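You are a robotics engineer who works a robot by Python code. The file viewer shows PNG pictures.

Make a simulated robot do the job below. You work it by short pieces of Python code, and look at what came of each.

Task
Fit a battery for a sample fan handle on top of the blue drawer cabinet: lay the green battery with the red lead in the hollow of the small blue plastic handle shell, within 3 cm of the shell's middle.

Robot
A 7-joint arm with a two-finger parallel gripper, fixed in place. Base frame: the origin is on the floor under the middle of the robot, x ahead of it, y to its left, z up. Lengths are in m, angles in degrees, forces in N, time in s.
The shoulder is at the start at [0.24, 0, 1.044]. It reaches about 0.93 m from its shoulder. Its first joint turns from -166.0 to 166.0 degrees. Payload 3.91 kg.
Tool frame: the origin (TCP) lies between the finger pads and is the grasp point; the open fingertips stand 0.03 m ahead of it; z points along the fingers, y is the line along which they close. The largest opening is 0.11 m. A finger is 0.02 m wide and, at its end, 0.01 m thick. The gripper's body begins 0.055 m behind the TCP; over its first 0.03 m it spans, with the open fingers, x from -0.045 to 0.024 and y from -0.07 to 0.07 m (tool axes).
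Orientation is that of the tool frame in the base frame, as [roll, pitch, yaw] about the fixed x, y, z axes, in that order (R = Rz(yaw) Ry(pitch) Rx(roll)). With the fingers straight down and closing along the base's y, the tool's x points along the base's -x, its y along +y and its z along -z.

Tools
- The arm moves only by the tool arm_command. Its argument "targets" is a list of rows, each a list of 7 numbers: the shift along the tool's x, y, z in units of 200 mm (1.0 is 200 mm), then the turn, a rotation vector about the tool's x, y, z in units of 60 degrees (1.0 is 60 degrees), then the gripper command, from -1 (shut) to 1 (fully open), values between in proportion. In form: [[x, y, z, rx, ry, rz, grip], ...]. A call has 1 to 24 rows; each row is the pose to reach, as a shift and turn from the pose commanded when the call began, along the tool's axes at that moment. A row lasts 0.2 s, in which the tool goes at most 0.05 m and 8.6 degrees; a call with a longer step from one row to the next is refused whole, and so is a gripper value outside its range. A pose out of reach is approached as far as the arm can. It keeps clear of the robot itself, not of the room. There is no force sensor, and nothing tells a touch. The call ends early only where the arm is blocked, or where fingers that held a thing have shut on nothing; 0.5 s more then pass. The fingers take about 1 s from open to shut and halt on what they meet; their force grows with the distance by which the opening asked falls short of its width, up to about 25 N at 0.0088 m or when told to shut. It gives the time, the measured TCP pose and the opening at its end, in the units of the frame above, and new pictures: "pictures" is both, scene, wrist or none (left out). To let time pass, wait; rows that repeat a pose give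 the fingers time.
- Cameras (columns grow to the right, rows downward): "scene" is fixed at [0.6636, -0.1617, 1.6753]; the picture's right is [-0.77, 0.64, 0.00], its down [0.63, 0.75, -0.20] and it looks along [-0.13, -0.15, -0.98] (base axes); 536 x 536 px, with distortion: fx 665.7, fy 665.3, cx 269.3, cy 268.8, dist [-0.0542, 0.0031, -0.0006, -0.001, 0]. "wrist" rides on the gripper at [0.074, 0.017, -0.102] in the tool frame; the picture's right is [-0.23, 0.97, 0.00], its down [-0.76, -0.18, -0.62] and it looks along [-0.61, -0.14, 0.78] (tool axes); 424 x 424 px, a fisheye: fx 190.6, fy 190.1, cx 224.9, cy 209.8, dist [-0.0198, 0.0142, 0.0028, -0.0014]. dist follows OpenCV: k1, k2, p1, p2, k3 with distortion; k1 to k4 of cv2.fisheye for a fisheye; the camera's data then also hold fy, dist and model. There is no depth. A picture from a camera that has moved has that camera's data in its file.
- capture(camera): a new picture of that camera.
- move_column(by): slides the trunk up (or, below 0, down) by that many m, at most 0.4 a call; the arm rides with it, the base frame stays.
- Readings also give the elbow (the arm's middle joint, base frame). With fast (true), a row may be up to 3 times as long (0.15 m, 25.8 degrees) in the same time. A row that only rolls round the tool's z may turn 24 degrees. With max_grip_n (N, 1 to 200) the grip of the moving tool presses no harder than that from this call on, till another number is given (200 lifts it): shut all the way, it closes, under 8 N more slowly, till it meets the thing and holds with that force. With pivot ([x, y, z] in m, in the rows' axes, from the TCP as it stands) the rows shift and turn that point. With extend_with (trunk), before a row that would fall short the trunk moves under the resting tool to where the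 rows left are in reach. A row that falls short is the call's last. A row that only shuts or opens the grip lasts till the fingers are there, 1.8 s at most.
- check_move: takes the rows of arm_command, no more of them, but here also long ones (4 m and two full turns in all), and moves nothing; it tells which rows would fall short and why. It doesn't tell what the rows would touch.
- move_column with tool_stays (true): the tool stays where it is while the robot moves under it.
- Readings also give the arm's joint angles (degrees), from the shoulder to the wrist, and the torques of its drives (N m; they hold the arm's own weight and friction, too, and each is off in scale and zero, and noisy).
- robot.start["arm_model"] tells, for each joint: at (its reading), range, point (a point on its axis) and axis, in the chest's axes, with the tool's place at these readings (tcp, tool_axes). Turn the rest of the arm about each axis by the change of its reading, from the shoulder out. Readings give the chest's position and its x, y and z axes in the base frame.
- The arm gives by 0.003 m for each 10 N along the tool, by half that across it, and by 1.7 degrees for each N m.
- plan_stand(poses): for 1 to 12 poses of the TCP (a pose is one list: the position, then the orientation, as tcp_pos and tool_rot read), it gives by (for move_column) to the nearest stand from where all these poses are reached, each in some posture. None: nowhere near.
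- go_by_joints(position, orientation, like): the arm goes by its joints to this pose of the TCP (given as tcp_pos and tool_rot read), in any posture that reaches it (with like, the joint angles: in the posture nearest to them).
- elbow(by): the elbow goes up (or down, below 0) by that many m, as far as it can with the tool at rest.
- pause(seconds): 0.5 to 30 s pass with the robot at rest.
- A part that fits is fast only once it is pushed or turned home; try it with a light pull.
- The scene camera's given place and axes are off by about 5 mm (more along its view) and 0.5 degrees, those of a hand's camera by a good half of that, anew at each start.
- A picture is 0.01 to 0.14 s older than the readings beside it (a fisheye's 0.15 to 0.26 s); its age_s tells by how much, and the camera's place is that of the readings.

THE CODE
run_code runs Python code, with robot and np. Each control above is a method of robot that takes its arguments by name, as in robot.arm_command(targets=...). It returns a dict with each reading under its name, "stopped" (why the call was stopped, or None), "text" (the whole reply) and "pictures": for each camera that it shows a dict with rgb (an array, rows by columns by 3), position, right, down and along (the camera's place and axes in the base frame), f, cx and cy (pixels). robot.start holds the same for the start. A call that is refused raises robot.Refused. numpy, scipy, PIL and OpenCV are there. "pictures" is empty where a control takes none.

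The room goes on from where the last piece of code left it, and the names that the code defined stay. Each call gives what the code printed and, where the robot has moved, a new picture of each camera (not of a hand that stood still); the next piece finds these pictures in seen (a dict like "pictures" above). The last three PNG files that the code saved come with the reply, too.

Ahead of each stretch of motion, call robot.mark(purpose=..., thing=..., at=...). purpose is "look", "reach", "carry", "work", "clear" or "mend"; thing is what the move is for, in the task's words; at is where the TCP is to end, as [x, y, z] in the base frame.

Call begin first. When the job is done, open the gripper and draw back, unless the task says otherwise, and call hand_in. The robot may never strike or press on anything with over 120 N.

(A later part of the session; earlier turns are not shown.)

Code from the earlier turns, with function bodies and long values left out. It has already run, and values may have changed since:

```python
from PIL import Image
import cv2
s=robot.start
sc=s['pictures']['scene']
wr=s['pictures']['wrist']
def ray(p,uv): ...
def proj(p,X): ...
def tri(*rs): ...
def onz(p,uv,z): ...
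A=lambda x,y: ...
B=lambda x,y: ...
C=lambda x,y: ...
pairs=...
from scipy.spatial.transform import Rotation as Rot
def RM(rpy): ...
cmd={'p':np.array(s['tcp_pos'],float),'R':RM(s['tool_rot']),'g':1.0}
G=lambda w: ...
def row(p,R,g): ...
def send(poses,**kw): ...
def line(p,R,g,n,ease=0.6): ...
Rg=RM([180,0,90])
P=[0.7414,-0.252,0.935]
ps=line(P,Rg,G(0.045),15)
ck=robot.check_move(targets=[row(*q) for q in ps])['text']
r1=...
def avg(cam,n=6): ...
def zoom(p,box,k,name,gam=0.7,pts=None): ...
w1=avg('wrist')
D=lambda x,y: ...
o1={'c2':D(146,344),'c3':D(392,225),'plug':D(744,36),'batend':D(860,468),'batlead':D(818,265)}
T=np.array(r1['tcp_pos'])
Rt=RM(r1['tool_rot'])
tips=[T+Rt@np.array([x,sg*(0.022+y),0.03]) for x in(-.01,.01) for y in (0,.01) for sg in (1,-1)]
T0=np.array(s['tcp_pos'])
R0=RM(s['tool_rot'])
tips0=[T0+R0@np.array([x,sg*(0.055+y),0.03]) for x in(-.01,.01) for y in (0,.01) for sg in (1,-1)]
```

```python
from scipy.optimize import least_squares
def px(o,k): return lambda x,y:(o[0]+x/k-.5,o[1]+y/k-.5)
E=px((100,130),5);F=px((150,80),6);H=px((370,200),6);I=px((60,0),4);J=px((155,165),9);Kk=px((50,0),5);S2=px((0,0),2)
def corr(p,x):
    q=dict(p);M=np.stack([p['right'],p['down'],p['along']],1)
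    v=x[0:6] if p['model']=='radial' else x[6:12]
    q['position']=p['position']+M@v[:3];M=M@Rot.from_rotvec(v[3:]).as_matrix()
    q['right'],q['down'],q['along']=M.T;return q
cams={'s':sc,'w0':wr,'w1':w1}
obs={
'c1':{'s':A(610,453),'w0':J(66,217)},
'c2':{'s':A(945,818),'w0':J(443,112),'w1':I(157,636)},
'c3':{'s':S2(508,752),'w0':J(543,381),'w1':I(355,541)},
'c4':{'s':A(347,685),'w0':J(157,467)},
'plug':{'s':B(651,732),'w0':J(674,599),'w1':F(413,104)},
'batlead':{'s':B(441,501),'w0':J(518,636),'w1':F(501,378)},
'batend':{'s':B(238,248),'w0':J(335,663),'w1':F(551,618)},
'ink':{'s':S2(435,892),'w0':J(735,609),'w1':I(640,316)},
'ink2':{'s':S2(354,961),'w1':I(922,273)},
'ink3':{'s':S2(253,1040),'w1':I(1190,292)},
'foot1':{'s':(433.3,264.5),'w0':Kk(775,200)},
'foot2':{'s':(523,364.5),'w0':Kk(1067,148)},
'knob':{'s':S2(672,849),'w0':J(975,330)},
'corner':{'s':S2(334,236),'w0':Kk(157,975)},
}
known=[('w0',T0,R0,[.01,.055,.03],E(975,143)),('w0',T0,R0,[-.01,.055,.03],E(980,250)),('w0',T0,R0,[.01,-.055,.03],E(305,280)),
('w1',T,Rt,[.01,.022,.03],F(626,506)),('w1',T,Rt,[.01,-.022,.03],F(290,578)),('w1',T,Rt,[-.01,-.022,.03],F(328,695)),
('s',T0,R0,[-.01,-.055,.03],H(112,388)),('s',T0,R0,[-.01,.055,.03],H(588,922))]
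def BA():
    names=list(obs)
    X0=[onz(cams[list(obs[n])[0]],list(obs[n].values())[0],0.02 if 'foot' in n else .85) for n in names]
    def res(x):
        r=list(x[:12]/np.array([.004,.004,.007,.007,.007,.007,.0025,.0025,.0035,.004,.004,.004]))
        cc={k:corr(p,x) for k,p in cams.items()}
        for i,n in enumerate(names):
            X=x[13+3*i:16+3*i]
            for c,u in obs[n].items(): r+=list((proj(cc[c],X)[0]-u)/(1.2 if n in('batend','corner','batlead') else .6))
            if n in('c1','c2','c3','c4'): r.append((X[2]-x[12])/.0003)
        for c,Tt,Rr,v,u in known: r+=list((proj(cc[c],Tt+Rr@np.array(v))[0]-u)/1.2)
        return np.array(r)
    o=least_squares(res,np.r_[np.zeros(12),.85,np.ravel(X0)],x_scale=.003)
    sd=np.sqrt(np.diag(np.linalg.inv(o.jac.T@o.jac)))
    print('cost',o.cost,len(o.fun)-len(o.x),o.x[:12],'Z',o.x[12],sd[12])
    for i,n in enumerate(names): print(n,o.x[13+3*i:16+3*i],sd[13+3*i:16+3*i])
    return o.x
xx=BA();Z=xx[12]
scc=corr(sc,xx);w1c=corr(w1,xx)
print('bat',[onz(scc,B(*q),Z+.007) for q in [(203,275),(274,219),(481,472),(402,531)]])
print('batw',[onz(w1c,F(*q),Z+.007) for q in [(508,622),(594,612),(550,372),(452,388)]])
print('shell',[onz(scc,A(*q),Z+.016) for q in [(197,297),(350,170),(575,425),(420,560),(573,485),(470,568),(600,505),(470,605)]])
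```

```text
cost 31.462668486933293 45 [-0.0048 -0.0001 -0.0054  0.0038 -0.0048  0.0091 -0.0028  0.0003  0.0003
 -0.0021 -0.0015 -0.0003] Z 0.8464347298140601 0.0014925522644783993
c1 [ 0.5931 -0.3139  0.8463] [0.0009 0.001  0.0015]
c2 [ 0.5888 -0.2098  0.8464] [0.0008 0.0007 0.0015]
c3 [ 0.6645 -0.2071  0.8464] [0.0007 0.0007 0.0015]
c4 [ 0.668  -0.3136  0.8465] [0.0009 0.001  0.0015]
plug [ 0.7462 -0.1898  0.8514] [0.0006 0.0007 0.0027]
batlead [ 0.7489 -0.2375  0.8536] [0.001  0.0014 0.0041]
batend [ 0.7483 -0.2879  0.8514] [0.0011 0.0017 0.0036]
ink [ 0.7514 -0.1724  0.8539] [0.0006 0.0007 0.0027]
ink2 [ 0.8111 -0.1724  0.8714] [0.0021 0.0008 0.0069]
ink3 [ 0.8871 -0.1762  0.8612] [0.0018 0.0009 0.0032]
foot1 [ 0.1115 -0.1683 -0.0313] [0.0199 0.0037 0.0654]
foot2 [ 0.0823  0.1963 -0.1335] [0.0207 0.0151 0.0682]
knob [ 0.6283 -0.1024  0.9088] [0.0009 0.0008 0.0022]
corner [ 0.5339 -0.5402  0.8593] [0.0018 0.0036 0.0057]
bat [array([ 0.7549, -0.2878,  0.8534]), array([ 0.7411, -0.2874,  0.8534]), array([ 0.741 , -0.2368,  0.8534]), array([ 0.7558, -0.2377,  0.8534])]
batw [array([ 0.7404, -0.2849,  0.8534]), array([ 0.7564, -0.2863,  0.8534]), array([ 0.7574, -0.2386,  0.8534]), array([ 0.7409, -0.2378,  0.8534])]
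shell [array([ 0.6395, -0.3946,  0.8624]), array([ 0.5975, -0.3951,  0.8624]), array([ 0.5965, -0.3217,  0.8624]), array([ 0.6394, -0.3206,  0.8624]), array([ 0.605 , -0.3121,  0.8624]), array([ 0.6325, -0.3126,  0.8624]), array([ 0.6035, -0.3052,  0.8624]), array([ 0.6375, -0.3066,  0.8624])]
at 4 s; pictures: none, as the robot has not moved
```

```python
P=[0.7485,-0.2625,0.8805]
robot.mark(purpose='reach',thing='green battery with the red lead',at=P)
r2=send(line(P,Rg,G(0.034),6))
w2=avg('wrist');print(w2['position'])
T2=np.array(r2['tcp_pos']);R2=RM(r2['tool_rot']);gw=r2['grip_width']
tips=[T2+R2@np.array([x,sg*(gw/2+y),0.03]) for x in(-.01,.01) for y in (0,.01) for sg in (1,-1)]
zoom(corr(w2,xx),(130,70,310,250),6,'a.png',pts=tips+[xx[13+3*i:16+3*i] for i in (4,5,6)])
zoom(corr(w2,xx),(20,0,400,250),4,'b.png',pts=[xx[13+3*i:16+3*i] for i in (0,1,2,3,4,7,8,9)])
```

```text
clock: 5.1
tcp_pos: [0.7495, -0.2635, 0.8801]
tool_rot: [-180.0, -0.1, 89.9]
grip_width: 0.0339
joint angles: [70.2, 101.2, -95.7, 86.2, -78.5, 85.1, -75.0]
joint torques: [-0.14, 21.24, 8.89, -0.86, 0.15, 0.03, -0.02]
elbow: [0.3933, -0.3221, 1.1084]
joints allow a turn about the tool's z of: [250.0, -90.0]
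trunk travel left (down, up): [-0.559, 0.124]
chest position: [0.1402, 0.0007, 1.0423]
chest axes: [[1.0, 0.0, -0.0001], [0.0, 1.0, 0.0], [0.0001, 0.0, 1.0]]
taken
[ 0.7651 -0.1881  0.9827]
at 5 s; pictures: scene, wrist, a.png, b.png
```

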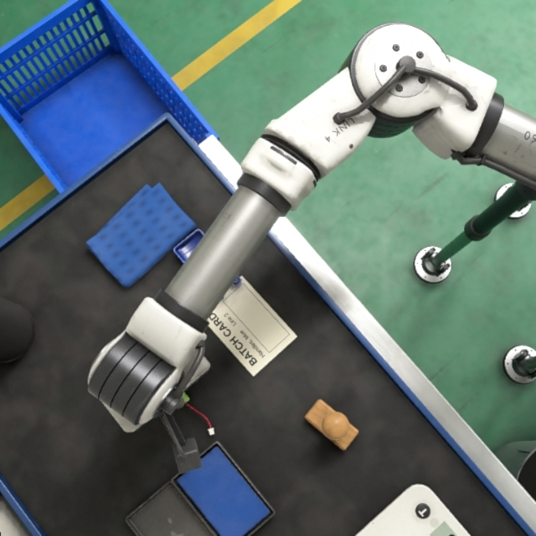

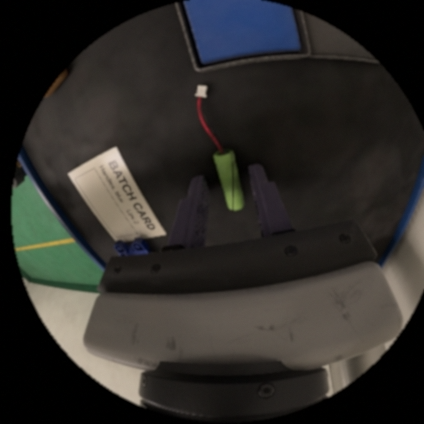

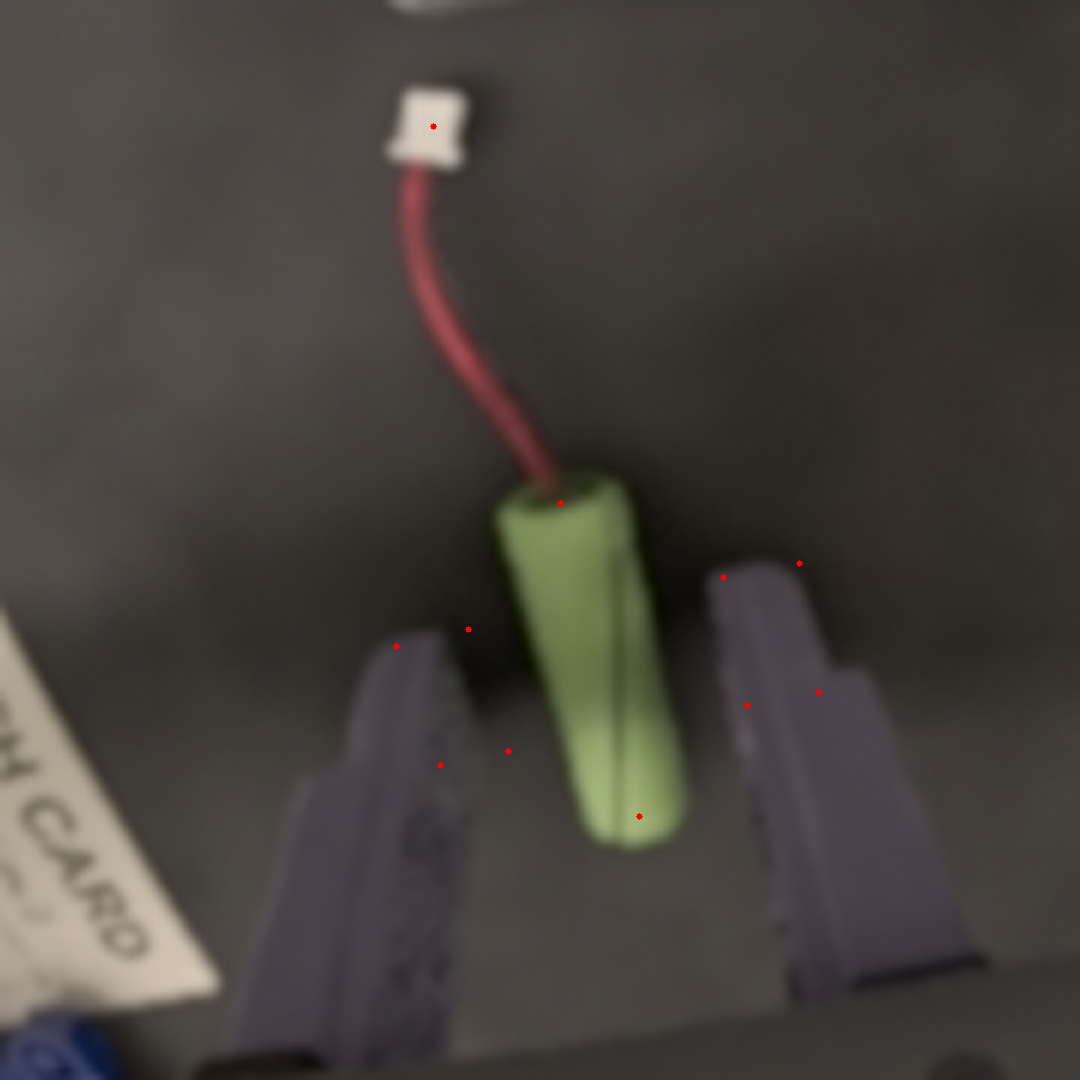

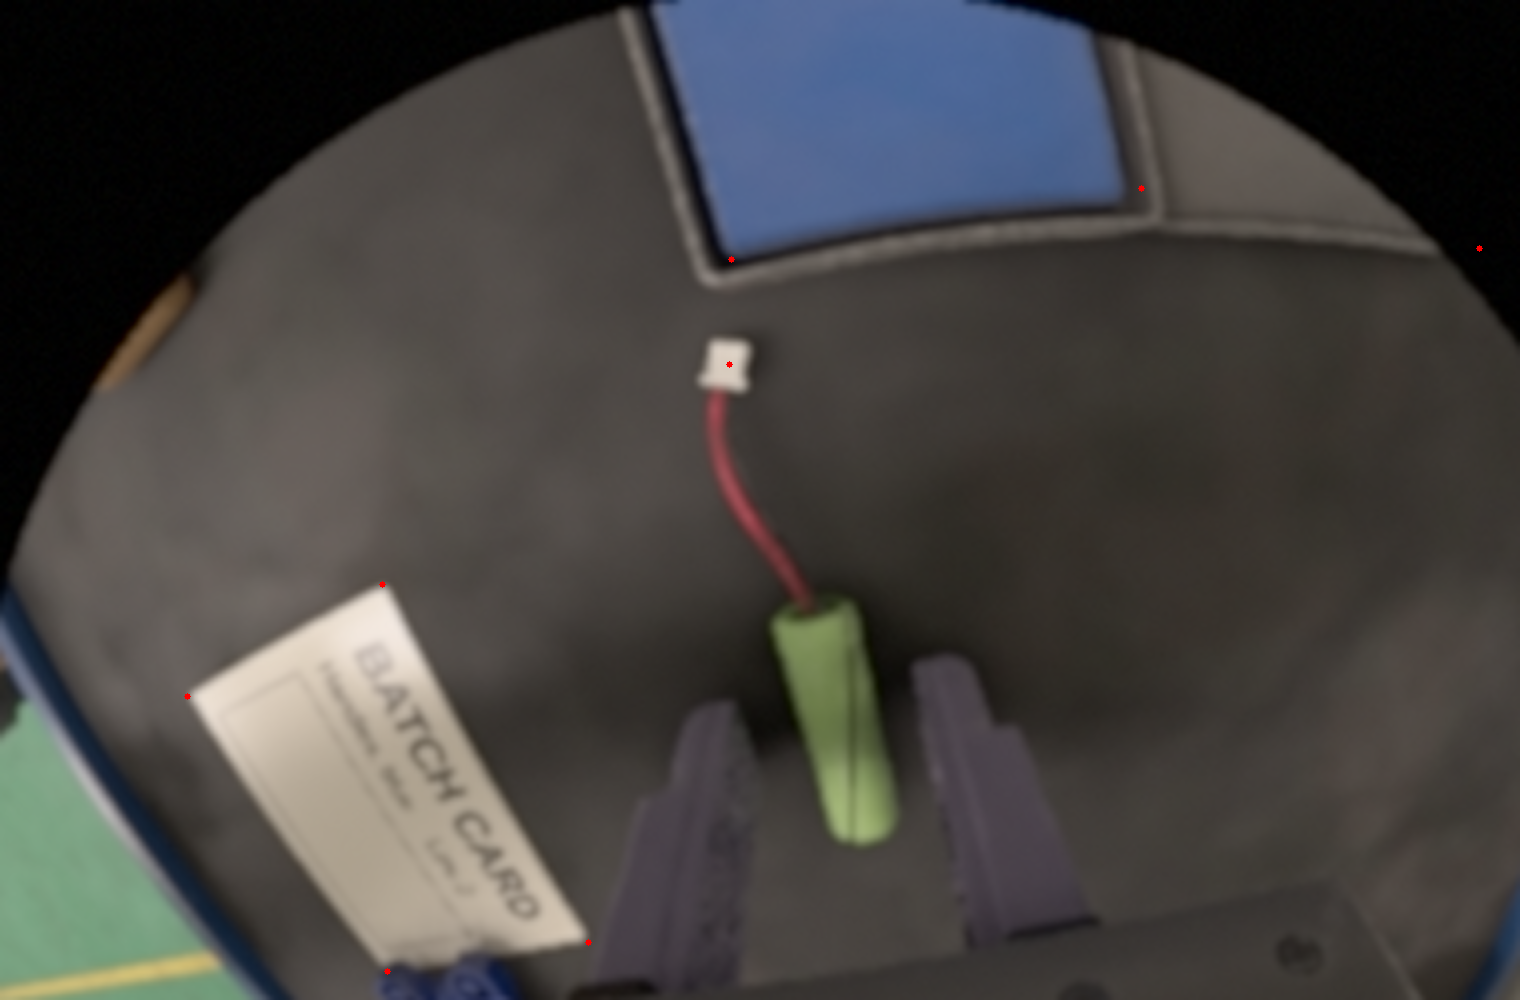

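```python
L=px((20,0),4);M_=px((130,70),6)
cams['w2']=w2
obs['c2']['w2']=L(186,694);obs['c3']['w2']=L(387,582);obs['c4']['w2']=L(590,942);obs['plug']['w2']=M_(431,127)
obs['batlead']['w2']=M_(561,497);obs['batend']['w2']=M_(635,812);obs['ink']['w2']=L(729,259);obs['ink2']['w2']=L(1125,203)
# fingertips in the pose that the wrist picture itself gives
M0=np.stack([wr['right'],wr['down'],wr['along']],1)
Rc=R0.T@M0
def toolof(p):
    R=np.stack([p['right'],p['down'],p['along']],1)@Rc.T
    return p['position']-R@np.array([.074,.017,-.102]),R
print(toolof(wr)[0],toolof(w1)[0],toolof(w2)[0])
known=[(c,*(toolof(cams[c]) if c!='s' else (Tt,Rr)),v,u) for c,Tt,Rr,v,u in known]
known+=[('w2',*toolof(w2),[.01,.017,.03],M_(706,574)),('w2',*toolof(w2),[.01,-.017,.03],M_(442,629))]
xx=BA();Z=xx[12]
w2c=corr(w2,xx)
print([onz(w2c,M_(*q),Z+.007) for q in [(495,517),(626,484),(581,812),(688,795),(540,665),(658,640)]])
```

```text
[ 0.4878 -0.1377  1.0881] [ 0.7409 -0.2513  0.9343] [ 0.7477 -0.2622  0.8809]
cost 38.58254146441553 65 [-0.0043 -0.0001 -0.0072  0.0038 -0.0059  0.009  -0.002  -0.0001  0.0006
 -0.0027 -0.0027 -0.0016] Z 0.8456746865822834 0.0011973421392239673
c1 [ 0.5935 -0.3143  0.8456] [0.0009 0.0009 0.0012]
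c2 [ 0.589  -0.2097  0.8457] [0.0008 0.0006 0.0012]
c3 [ 0.6652 -0.2072  0.8456] [0.0006 0.0006 0.0012]
c4 [ 0.6687 -0.314   0.8458] [0.0007 0.0008 0.0012]
plug [ 0.7466 -0.1898  0.8515] [0.0005 0.0006 0.0023]
batlead [ 0.7495 -0.2374  0.8523] [0.0007 0.0013 0.0034]
batend [ 0.7487 -0.288   0.8504] [0.0008 0.0016 0.0027]
ink [ 0.7518 -0.1724  0.854 ] [0.0005 0.0006 0.0022]
ink2 [ 0.8157 -0.1725  0.8545] [0.0013 0.0007 0.0037]
ink3 [ 0.8888 -0.1762  0.8587] [0.0016 0.0009 0.003 ]
foot1 [ 0.1128 -0.1691 -0.0299] [0.0192 0.0036 0.0642]
foot2 [ 0.0787  0.1984 -0.1478] [0.0204 0.0149 0.0681]
knob [ 0.6287 -0.1021  0.908 ] [0.0008 0.0008 0.0022]
corner [ 0.5342 -0.5412  0.8589] [0.0018 0.0036 0.0057]
[array([ 0.7412, -0.2376,  0.8527]), array([ 0.7575, -0.2371,  0.8527]), array([ 0.7411, -0.284 ,  0.8527]), array([ 0.7565, -0.2845,  0.8527]), array([ 0.7413, -0.2593,  0.8527]), array([ 0.757 , -0.2591,  0.8527])]
at 5 s; pictures: none, as the robot has not moved
```

```python
P=[0.749,-0.2625,0.8795]
robot.mark(purpose='reach',thing='green battery with the red lead',at=P)
r3=send([(P,Rg,G(0.024)),(P,Rg,-1)],max_grip_n=12)
w3=avg('wrist');print(toolof(w3)[0])
zoom(corr(w3,xx),(130,70,310,250),6,'a.png',pts=[xx[13+3*i:16+3*i] for i in (4,5,6)])
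```

```text
clock: 6.8
tcp_pos: [0.7504, -0.2622, 0.8796]
tool_rot: [-180.0, -0.1, 89.9]
grip_width: 0.0131
joint angles: [70.0, 101.1, -95.8, 85.9, -78.5, 85.1, -75.0]
joint torques: [0.1, 19.96, 7.87, -0.51, 0.2, 0.0, 0.04]
elbow: [0.3939, -0.3207, 1.1056]
joints allow a turn about the tool's z of: [250.0, -90.0]
trunk travel left (down, up): [-0.559, 0.124]
chest position: [0.1399, 0.0008, 1.0423]
chest axes: [[1.0, 0.0, 0.0002], [0.0, 1.0, -0.0001], [-0.0002, 0.0001, 1.0]]
taken
[ 0.749  -0.2615  0.8785]
at 7 s; pictures: scene, wrist, a.png
```

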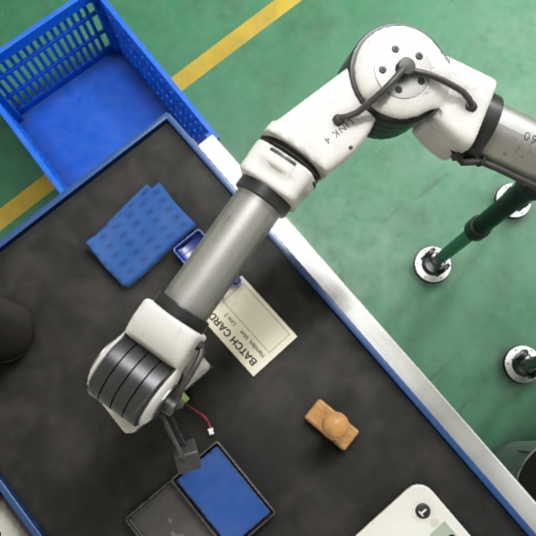

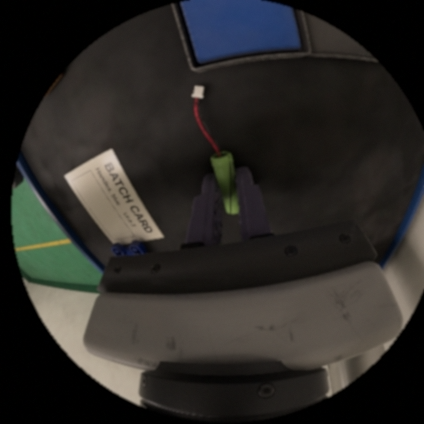

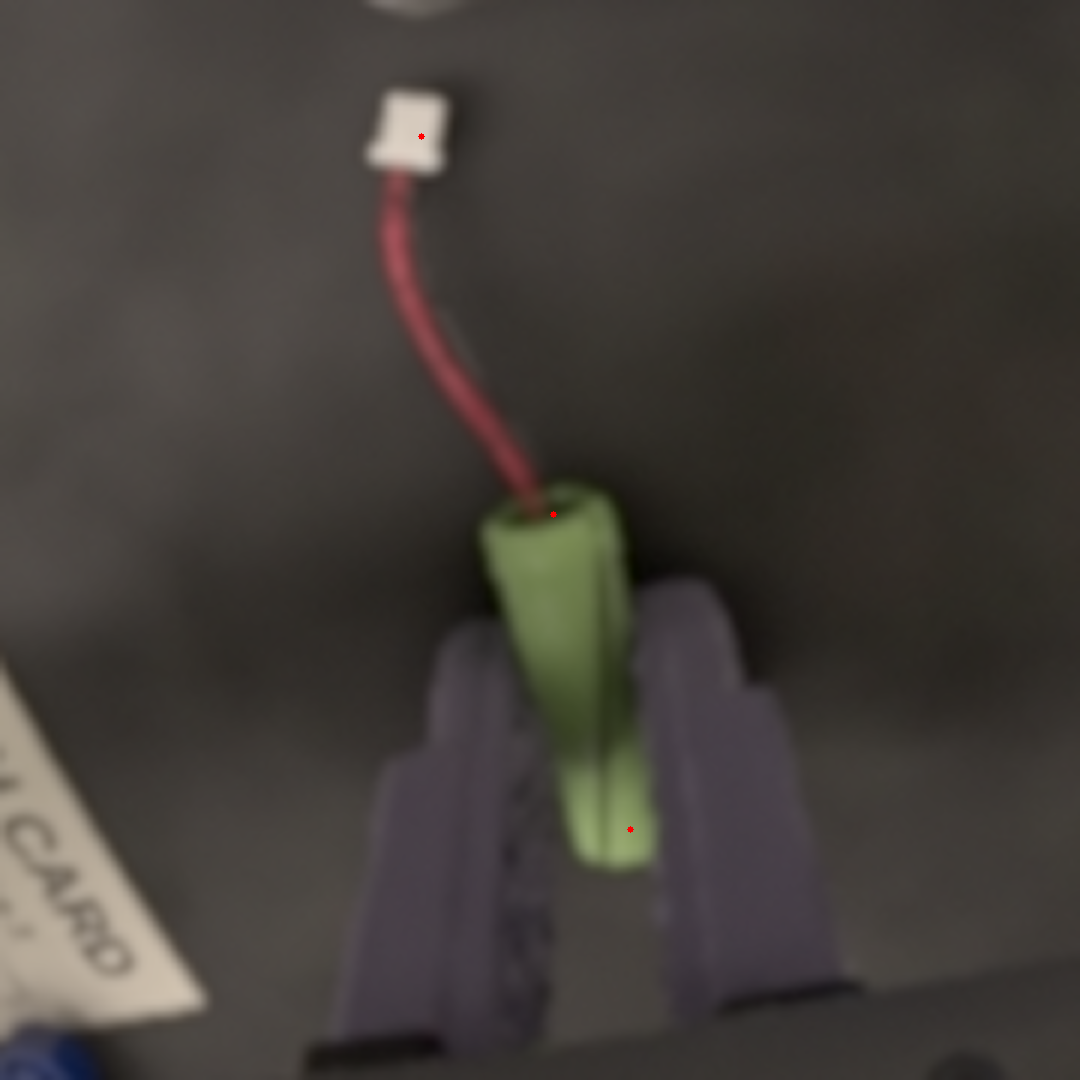

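```python
scc=corr(sc,xx)
sh=np.array([onz(scc,A(*q),Z+.016) for q in [(197,297),(350,170),(575,425),(420,560)]]);print(sh,sh.mean(0))
c=sh.mean(0)
def bez(ctrl,n,ease=.6):
    out=[]
    for i in range(1,n+1):
        t=i/n;u=(1-ease)*t+ease*(3*t*t-2*t**3);q=[np.array(v,float) for v in ctrl]
        while len(q)>1:q=[a*(1-u)+b*u for a,b in zip(q,q[1:])]
        out.append(q[0])
    return out
p0=cmd['p'];pe=np.array([c[0],c[1],0.925])
pts=bez([p0,p0+[0,0,.085],pe+[0.01,0.008,.055],pe],12)
ps=[(p,Rg,-1) for p in pts]
ck=robot.check_move(targets=[row(*q) for q in ps])['text'];print(ck)
if 'every row' in ck:
    robot.mark(purpose='carry',thing='green battery with the red lead, to the hollow of the blue handle shell',at=[float(c[0]),float(c[1]),0.885])
    r4=send(ps)
    w4=avg('wrist');print(toolof(w4)[0])
    zoom(corr(w4,xx),(150,70,310,230),7,'a.png',pts=sh,gam=.6)
```

```text
[[ 0.64   -0.3953  0.8617]
 [ 0.5979 -0.3958  0.8617]
 [ 0.5969 -0.3221  0.8617]
 [ 0.6399 -0.3211  0.8617]] [ 0.6187 -0.3586  0.8617]
every row is in reach
clock: 9.6
tcp_pos: [0.6185, -0.3565, 0.9224]
tool_rot: [-180.0, -0.1, 90.0]
grip_width: 0.013
joint angles: [92.9, 104.2, -89.8, 97.5, -75.9, 88.3, -85.6]
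joint torques: [-0.5, 18.79, 8.78, -1.65, 0.18, 0.12, -0.01]
elbow: [0.2594, -0.3487, 1.1329]
joints allow a turn about the tool's z of: [100.0, -80.0]
trunk travel left (down, up): [-0.559, 0.124]
chest position: [0.1401, 0.0007, 1.0423]
chest axes: [[1.0, 0.0, 0.0], [0.0, 1.0, 0.0], [0.0, 0.0, 1.0]]
taken
[ 0.6182 -0.3575  0.9237]
at 10 s; pictures: scene, wrist, a.png
```

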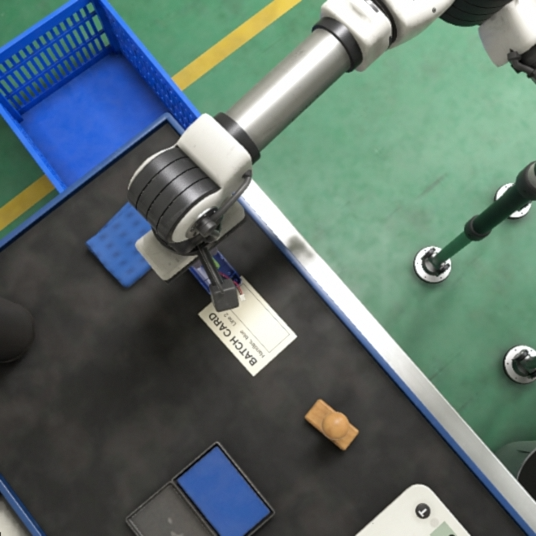

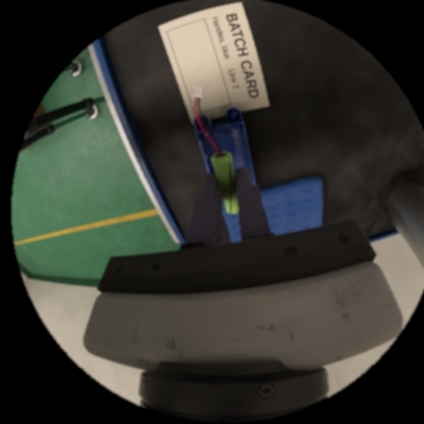

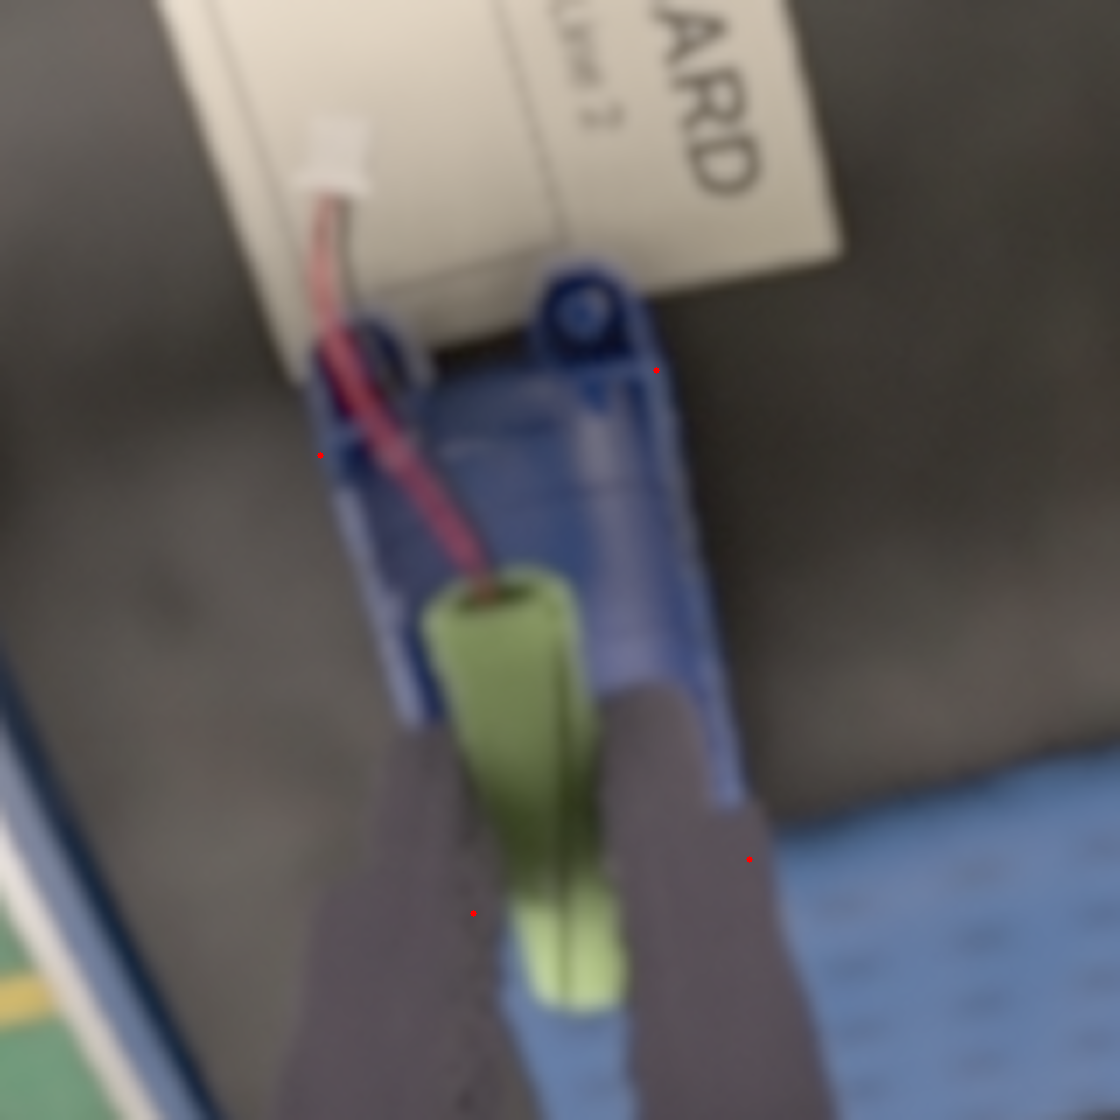

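```python
N=px((150,70),7)
w4c=corr(w4,xx);w1c=corr(w1,xx);w2c=corr(w2,xx);w3c=corr(w3,xx)
print('c4',onz(w4c,N(846,257),Z))
print('bossR',tri(ray(scc,A(470,568)),ray(w4c,N(583,314)),ray(w1c,D(440,660)),ray(w2c,M_(40,1063))))
print('bossL',tri(ray(scc,A(573,485)),ray(w1c,D(357,681))))
lead=[B(*q) for q in [(450,512),(500,548),(560,585),(605,622),(635,670),(645,700)]]
b0=onz(scc,B(441,501),Z+.007)
print([onz(scc,u,Z+.007)-b0 for u in lead])
def ortho(p,z,x0=.585,x1=.655,y0=-.41,y1=-.27,k=7000,gam=.6):
    xs=np.arange(x0,x1,1/k);ys=np.arange(y1,y0,-1/k);X,Y=np.meshgrid(xs,ys)
    u=proj(p,np.c_[X.ravel(),Y.ravel(),np.full(X.size,z)]).astype(np.float32)
    im=cv2.remap(p['rgb'].astype(np.float32),u[:,0].reshape(X.shape),u[:,1].reshape(X.shape),cv2.INTER_CUBIC)
    im=(np.clip(im/255,0,1)**gam*255).astype(np.uint8)
    for x in np.arange(.59,.655,.01):
        for y in np.arange(-.40,-.27,.01): cv2.circle(im,(int((x-x0)*k),int((y1-y)*k)),1,(255,255,0),-1)
    return im
T4=toolof(w4)[0]
Image.fromarray(np.hstack([ortho(scc,Z+.018),ortho(w4c,Z+.018),ortho(w4c,T4[2]-.026)])).save('a.png')
zoom(w1,(120,195,180,255),14,'b.png',gam=.5)
zoom(w3,(100,215,175,270),14,'c.png',gam=.5)
```

```text
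c4 [ 0.6686 -0.3134  0.8457]
bossR (array([ 0.6328, -0.3129,  0.8594]), [0.0005, 0.0004, 0.0005, 0.0005])
bossL (array([ 0.6058, -0.313 ,  0.8618]), [0.0006, 0.0006])
[array([-0.    ,  0.0022,  0.    ]), array([-0.0024,  0.0114,  0.    ]), array([-0.0059,  0.0216,  0.    ]), array([-0.0076,  0.0304,  0.    ]), array([-0.0066,  0.0389,  0.    ]), array([-0.0049,  0.0433,  0.    ])]
at 10 s; pictures: a.png, b.png, c.png
```

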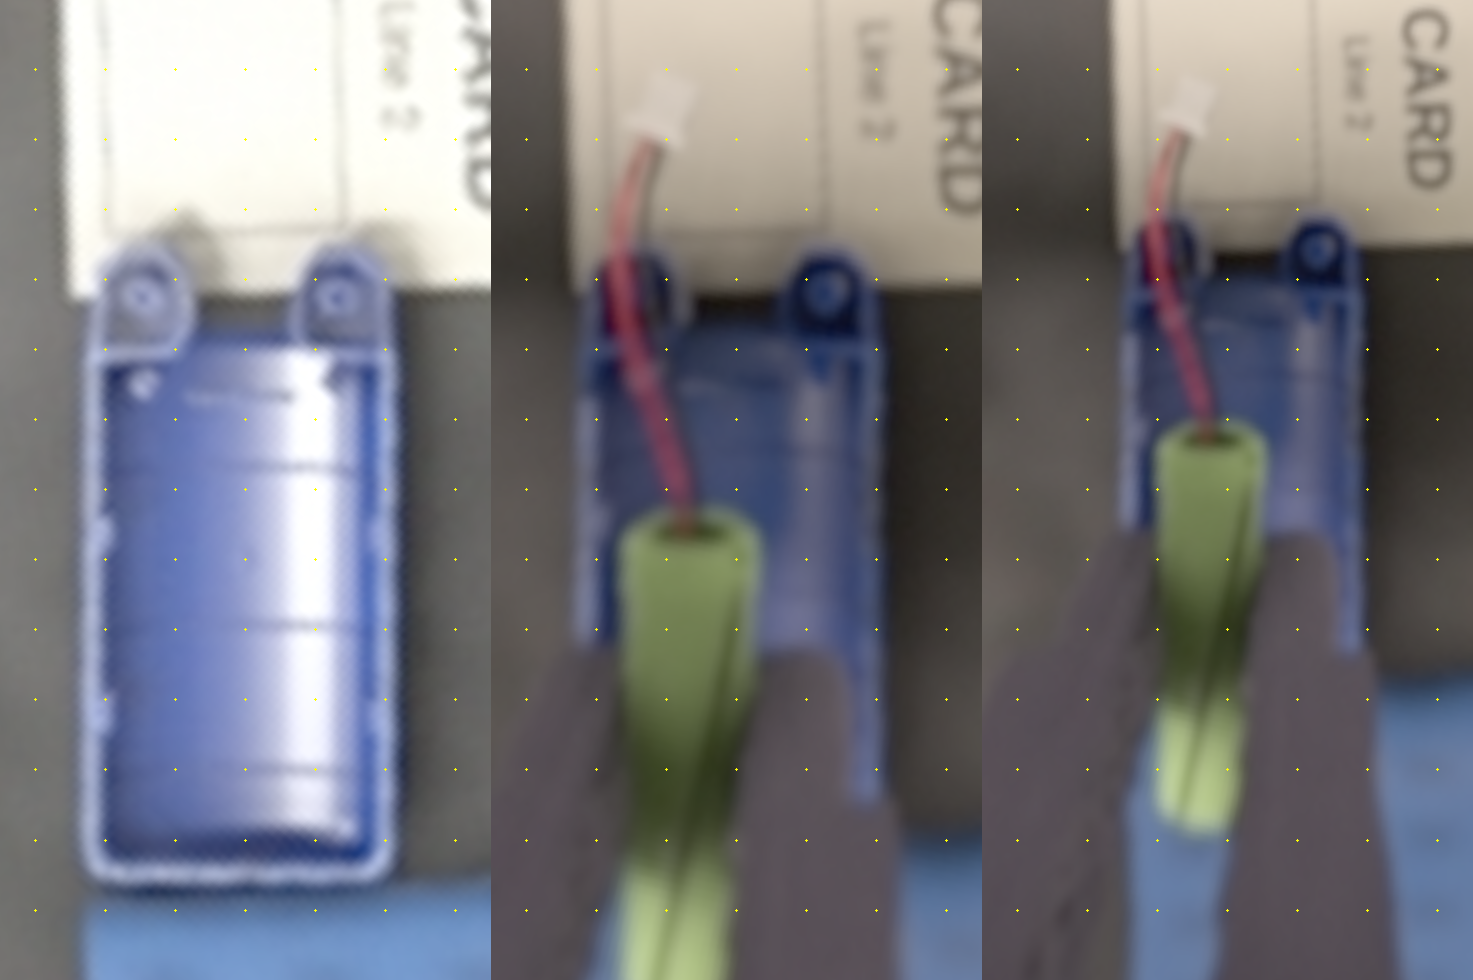

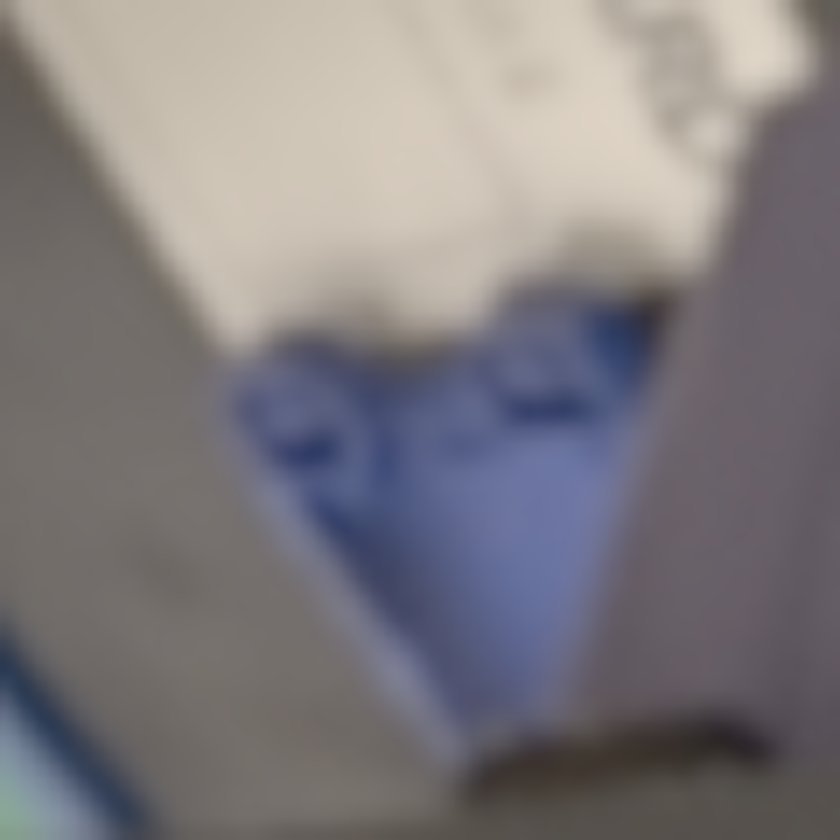

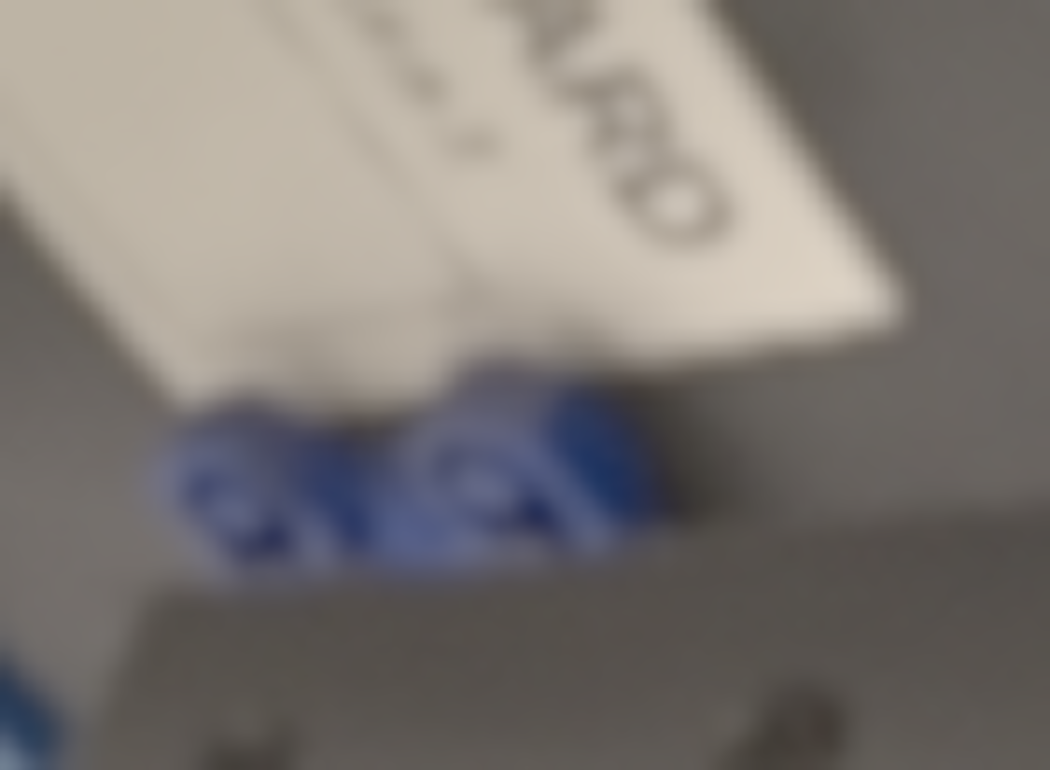

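```python
def toolplane(p,pc,xt=.01,k=14000):
    Tt,Rr=toolof(p)
    ys=np.arange(-.035,.035,1/k);zs=np.arange(-.005,.04,1/k);Y,Zz=np.meshgrid(ys,zs)
    u=proj(pc,Tt+np.c_[np.full(Y.size,xt),Y.ravel(),Zz.ravel()]@Rr.T).astype(np.float32)
    im=cv2.remap(p['rgb'].astype(np.float32),u[:,0].reshape(Y.shape),u[:,1].reshape(Y.shape),cv2.INTER_CUBIC)
    im=(np.clip(im/110,0,1)*255).astype(np.uint8)
    for y in np.arange(-.03,.031,.005):
        for z in np.arange(0,.036,.005): cv2.circle(im,(int((y+.035)*k),int((z+.005)*k)),2,(255,255,0),-1)
    return im
Image.fromarray(toolplane(w3,w3c)).save('a.png')
Image.fromarray(toolplane(w2,w2c)).save('b.png')
```

```text
at 10 s; pictures: a.png, b.png
```

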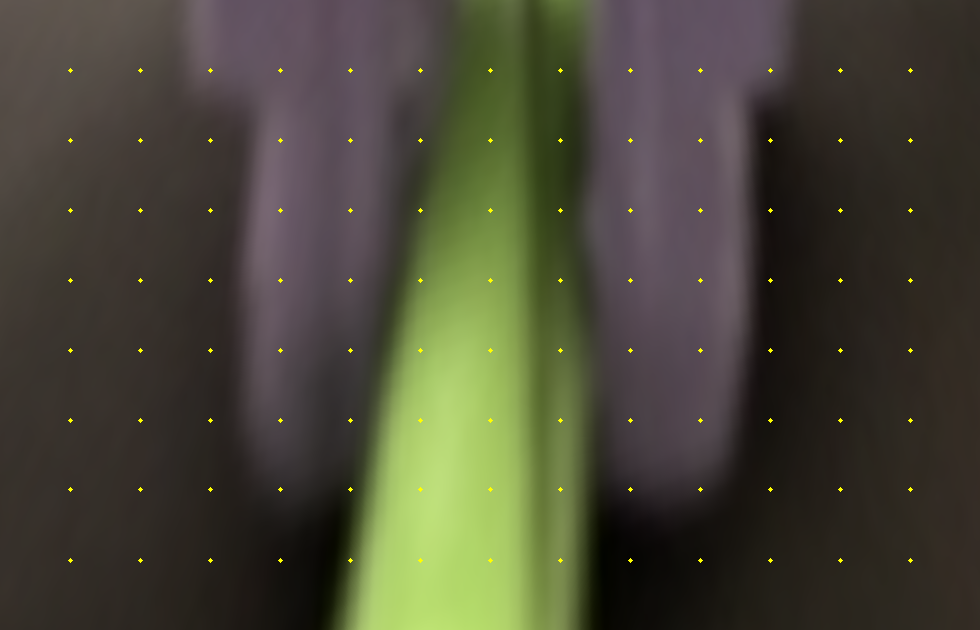

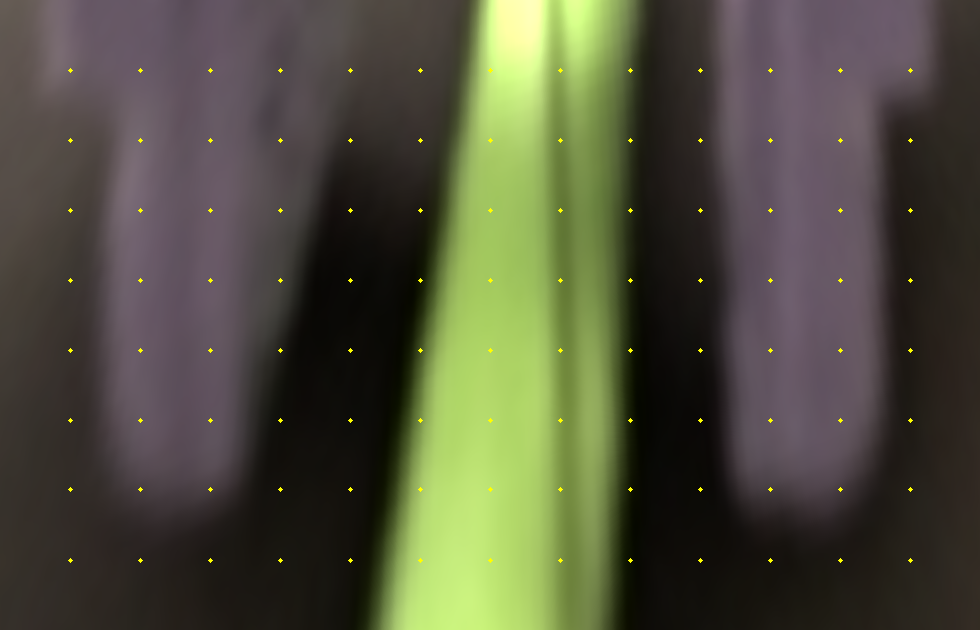

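```python
Rp=RM([180,0,88.2]);P=[0.6193,-0.3582,0.886]
robot.mark(purpose='carry',thing='green battery with the red lead, into the hollow of the blue handle shell',at=P)
r5=send(line(P,Rp,-1,6,ease=.9))
w5=avg('wrist');print(toolof(w5)[0])
w5c=corr(w5,xx)
zoom(w5c,(150,70,310,230),7,'a.png',pts=np.vstack([sh,[0.6328,-0.3129,0.8594],[0.6055,-0.313,0.860]]),gam=.6)
Image.fromarray(np.hstack([ortho(scc,Z+.015),ortho(w5c,Z+.015)])).save('b.png')
```

```text
clock: 11.1
tcp_pos: [0.6196, -0.3577, 0.8855]
tool_rot: [-179.9, -0.1, 88.4]
grip_width: 0.013
joint angles: [92.6, 101.5, -93.1, 98.3, -78.9, 85.4, -83.3]
joint torques: [0.07, 18.05, 8.44, -0.67, 0.14, 0.02, 0.02]
elbow: [0.2604, -0.3537, 1.1121]
joints allow a turn about the tool's z of: [150.0, -90.0]
trunk travel left (down, up): [-0.559, 0.124]
chest position: [0.1401, 0.0007, 1.0423]
chest axes: [[1.0, 0.0, 0.0001], [0.0, 1.0, 0.0], [-0.0001, 0.0, 1.0]]
taken
[ 0.6192 -0.3582  0.8865]
at 11 s; pictures: scene, wrist, a.png, b.png
```

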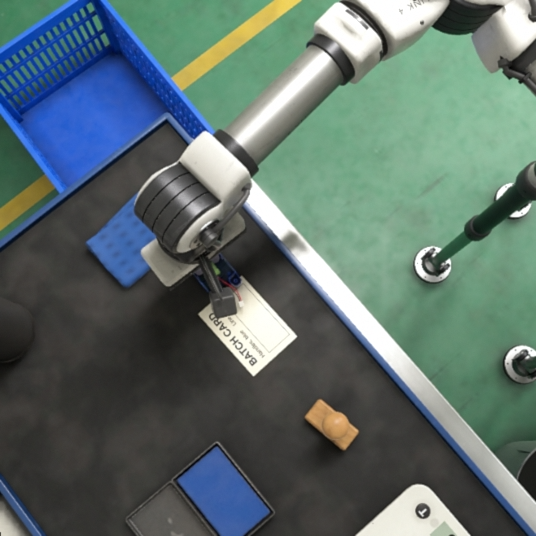

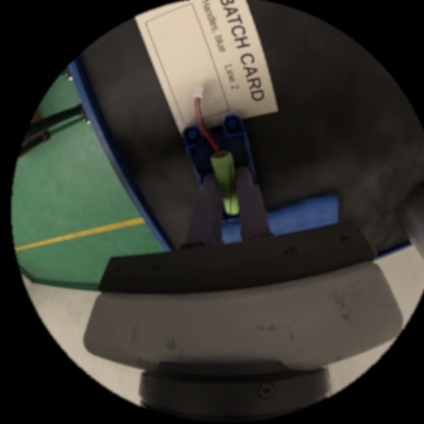

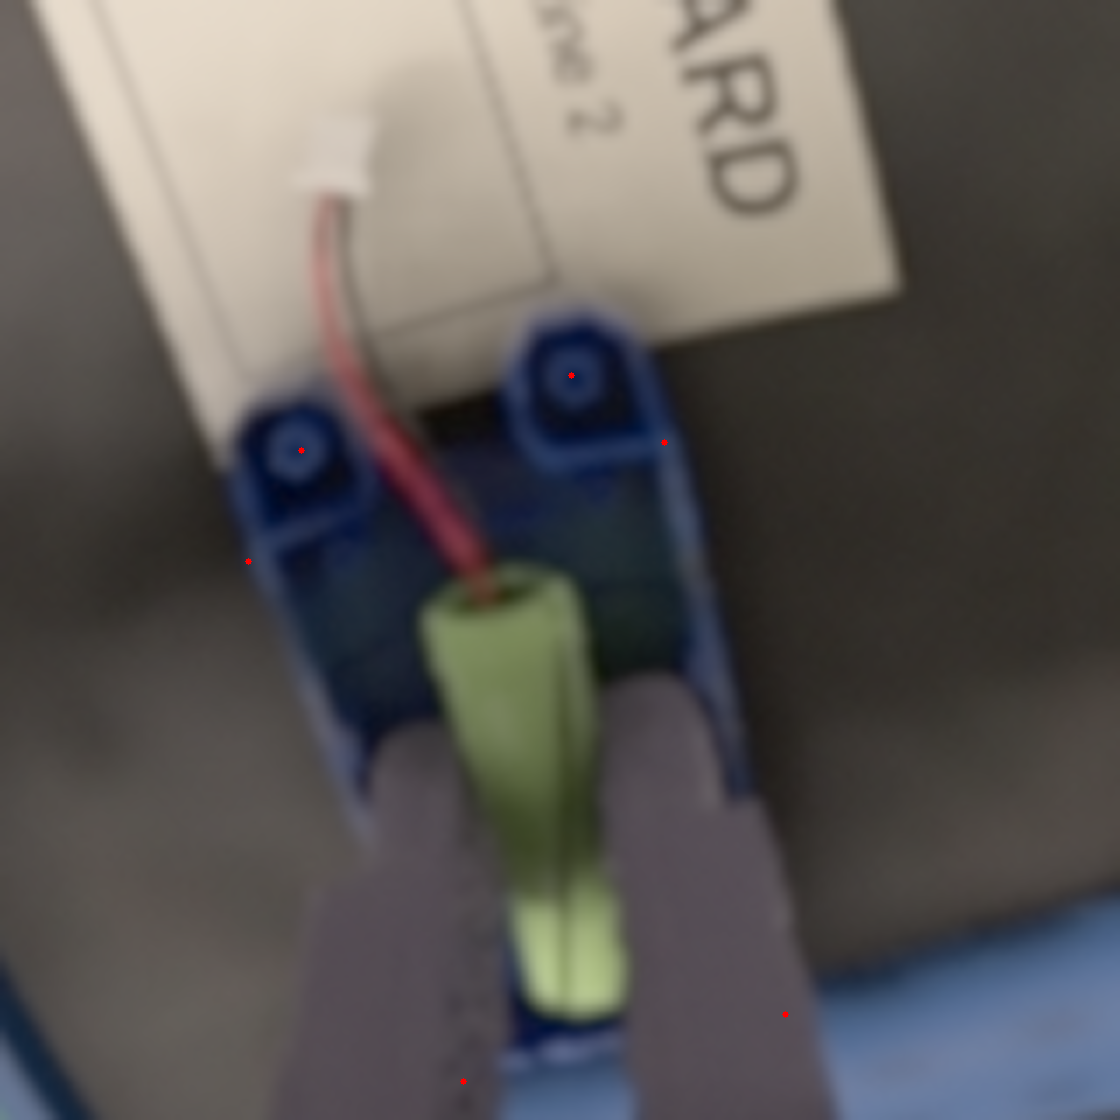

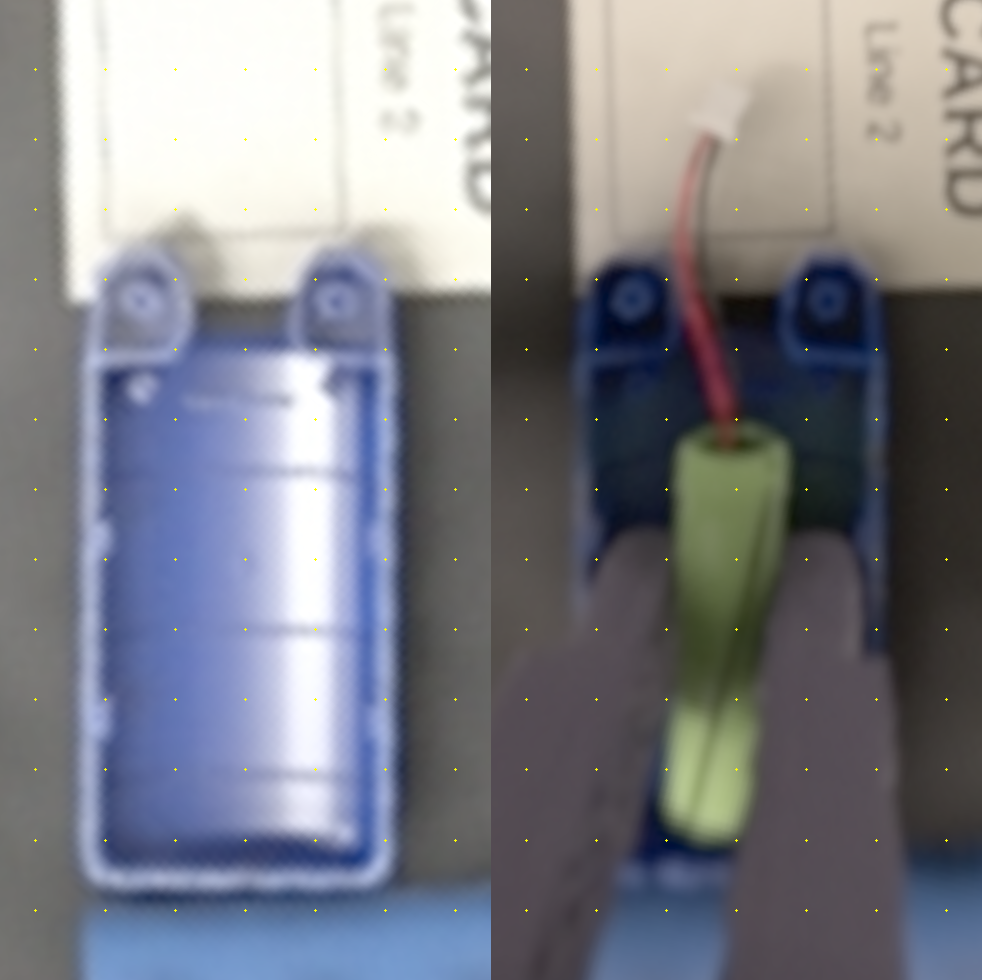

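```python
robot.mark(purpose='clear',thing='green battery with the red lead',at=P)
r6=send([(P,Rp,G(0.0175))])
w6=avg('wrist');print(toolof(w6)[0])
w6c=corr(w6,xx)
zoom(w6c,(150,70,310,230),7,'a.png',pts=np.vstack([sh,[0.6328,-0.3129,0.8594],[0.6055,-0.313,0.860]]),gam=.6)
```

```text
clock: 11.9
tcp_pos: [0.6196, -0.3576, 0.8859]
tool_rot: [-180.0, -0.1, 88.4]
grip_width: 0.0152
joint angles: [92.6, 101.6, -93.1, 98.3, -78.9, 85.4, -83.3]
joint torques: [-0.19, 18.82, 8.47, -1.04, 0.24, 0.13, -0.03]
elbow: [0.2604, -0.3537, 1.1121]
joints allow a turn about the tool's z of: [150.0, -90.0]
trunk travel left (down, up): [-0.559, 0.124]
chest position: [0.14, 0.0007, 1.0423]
chest axes: [[1.0, 0.0, 0.0001], [0.0, 1.0, 0.0], [-0.0001, 0.0, 1.0]]
taken
[ 0.6191 -0.3581  0.8869]
at 12 s; pictures: scene, wrist, a.png
```

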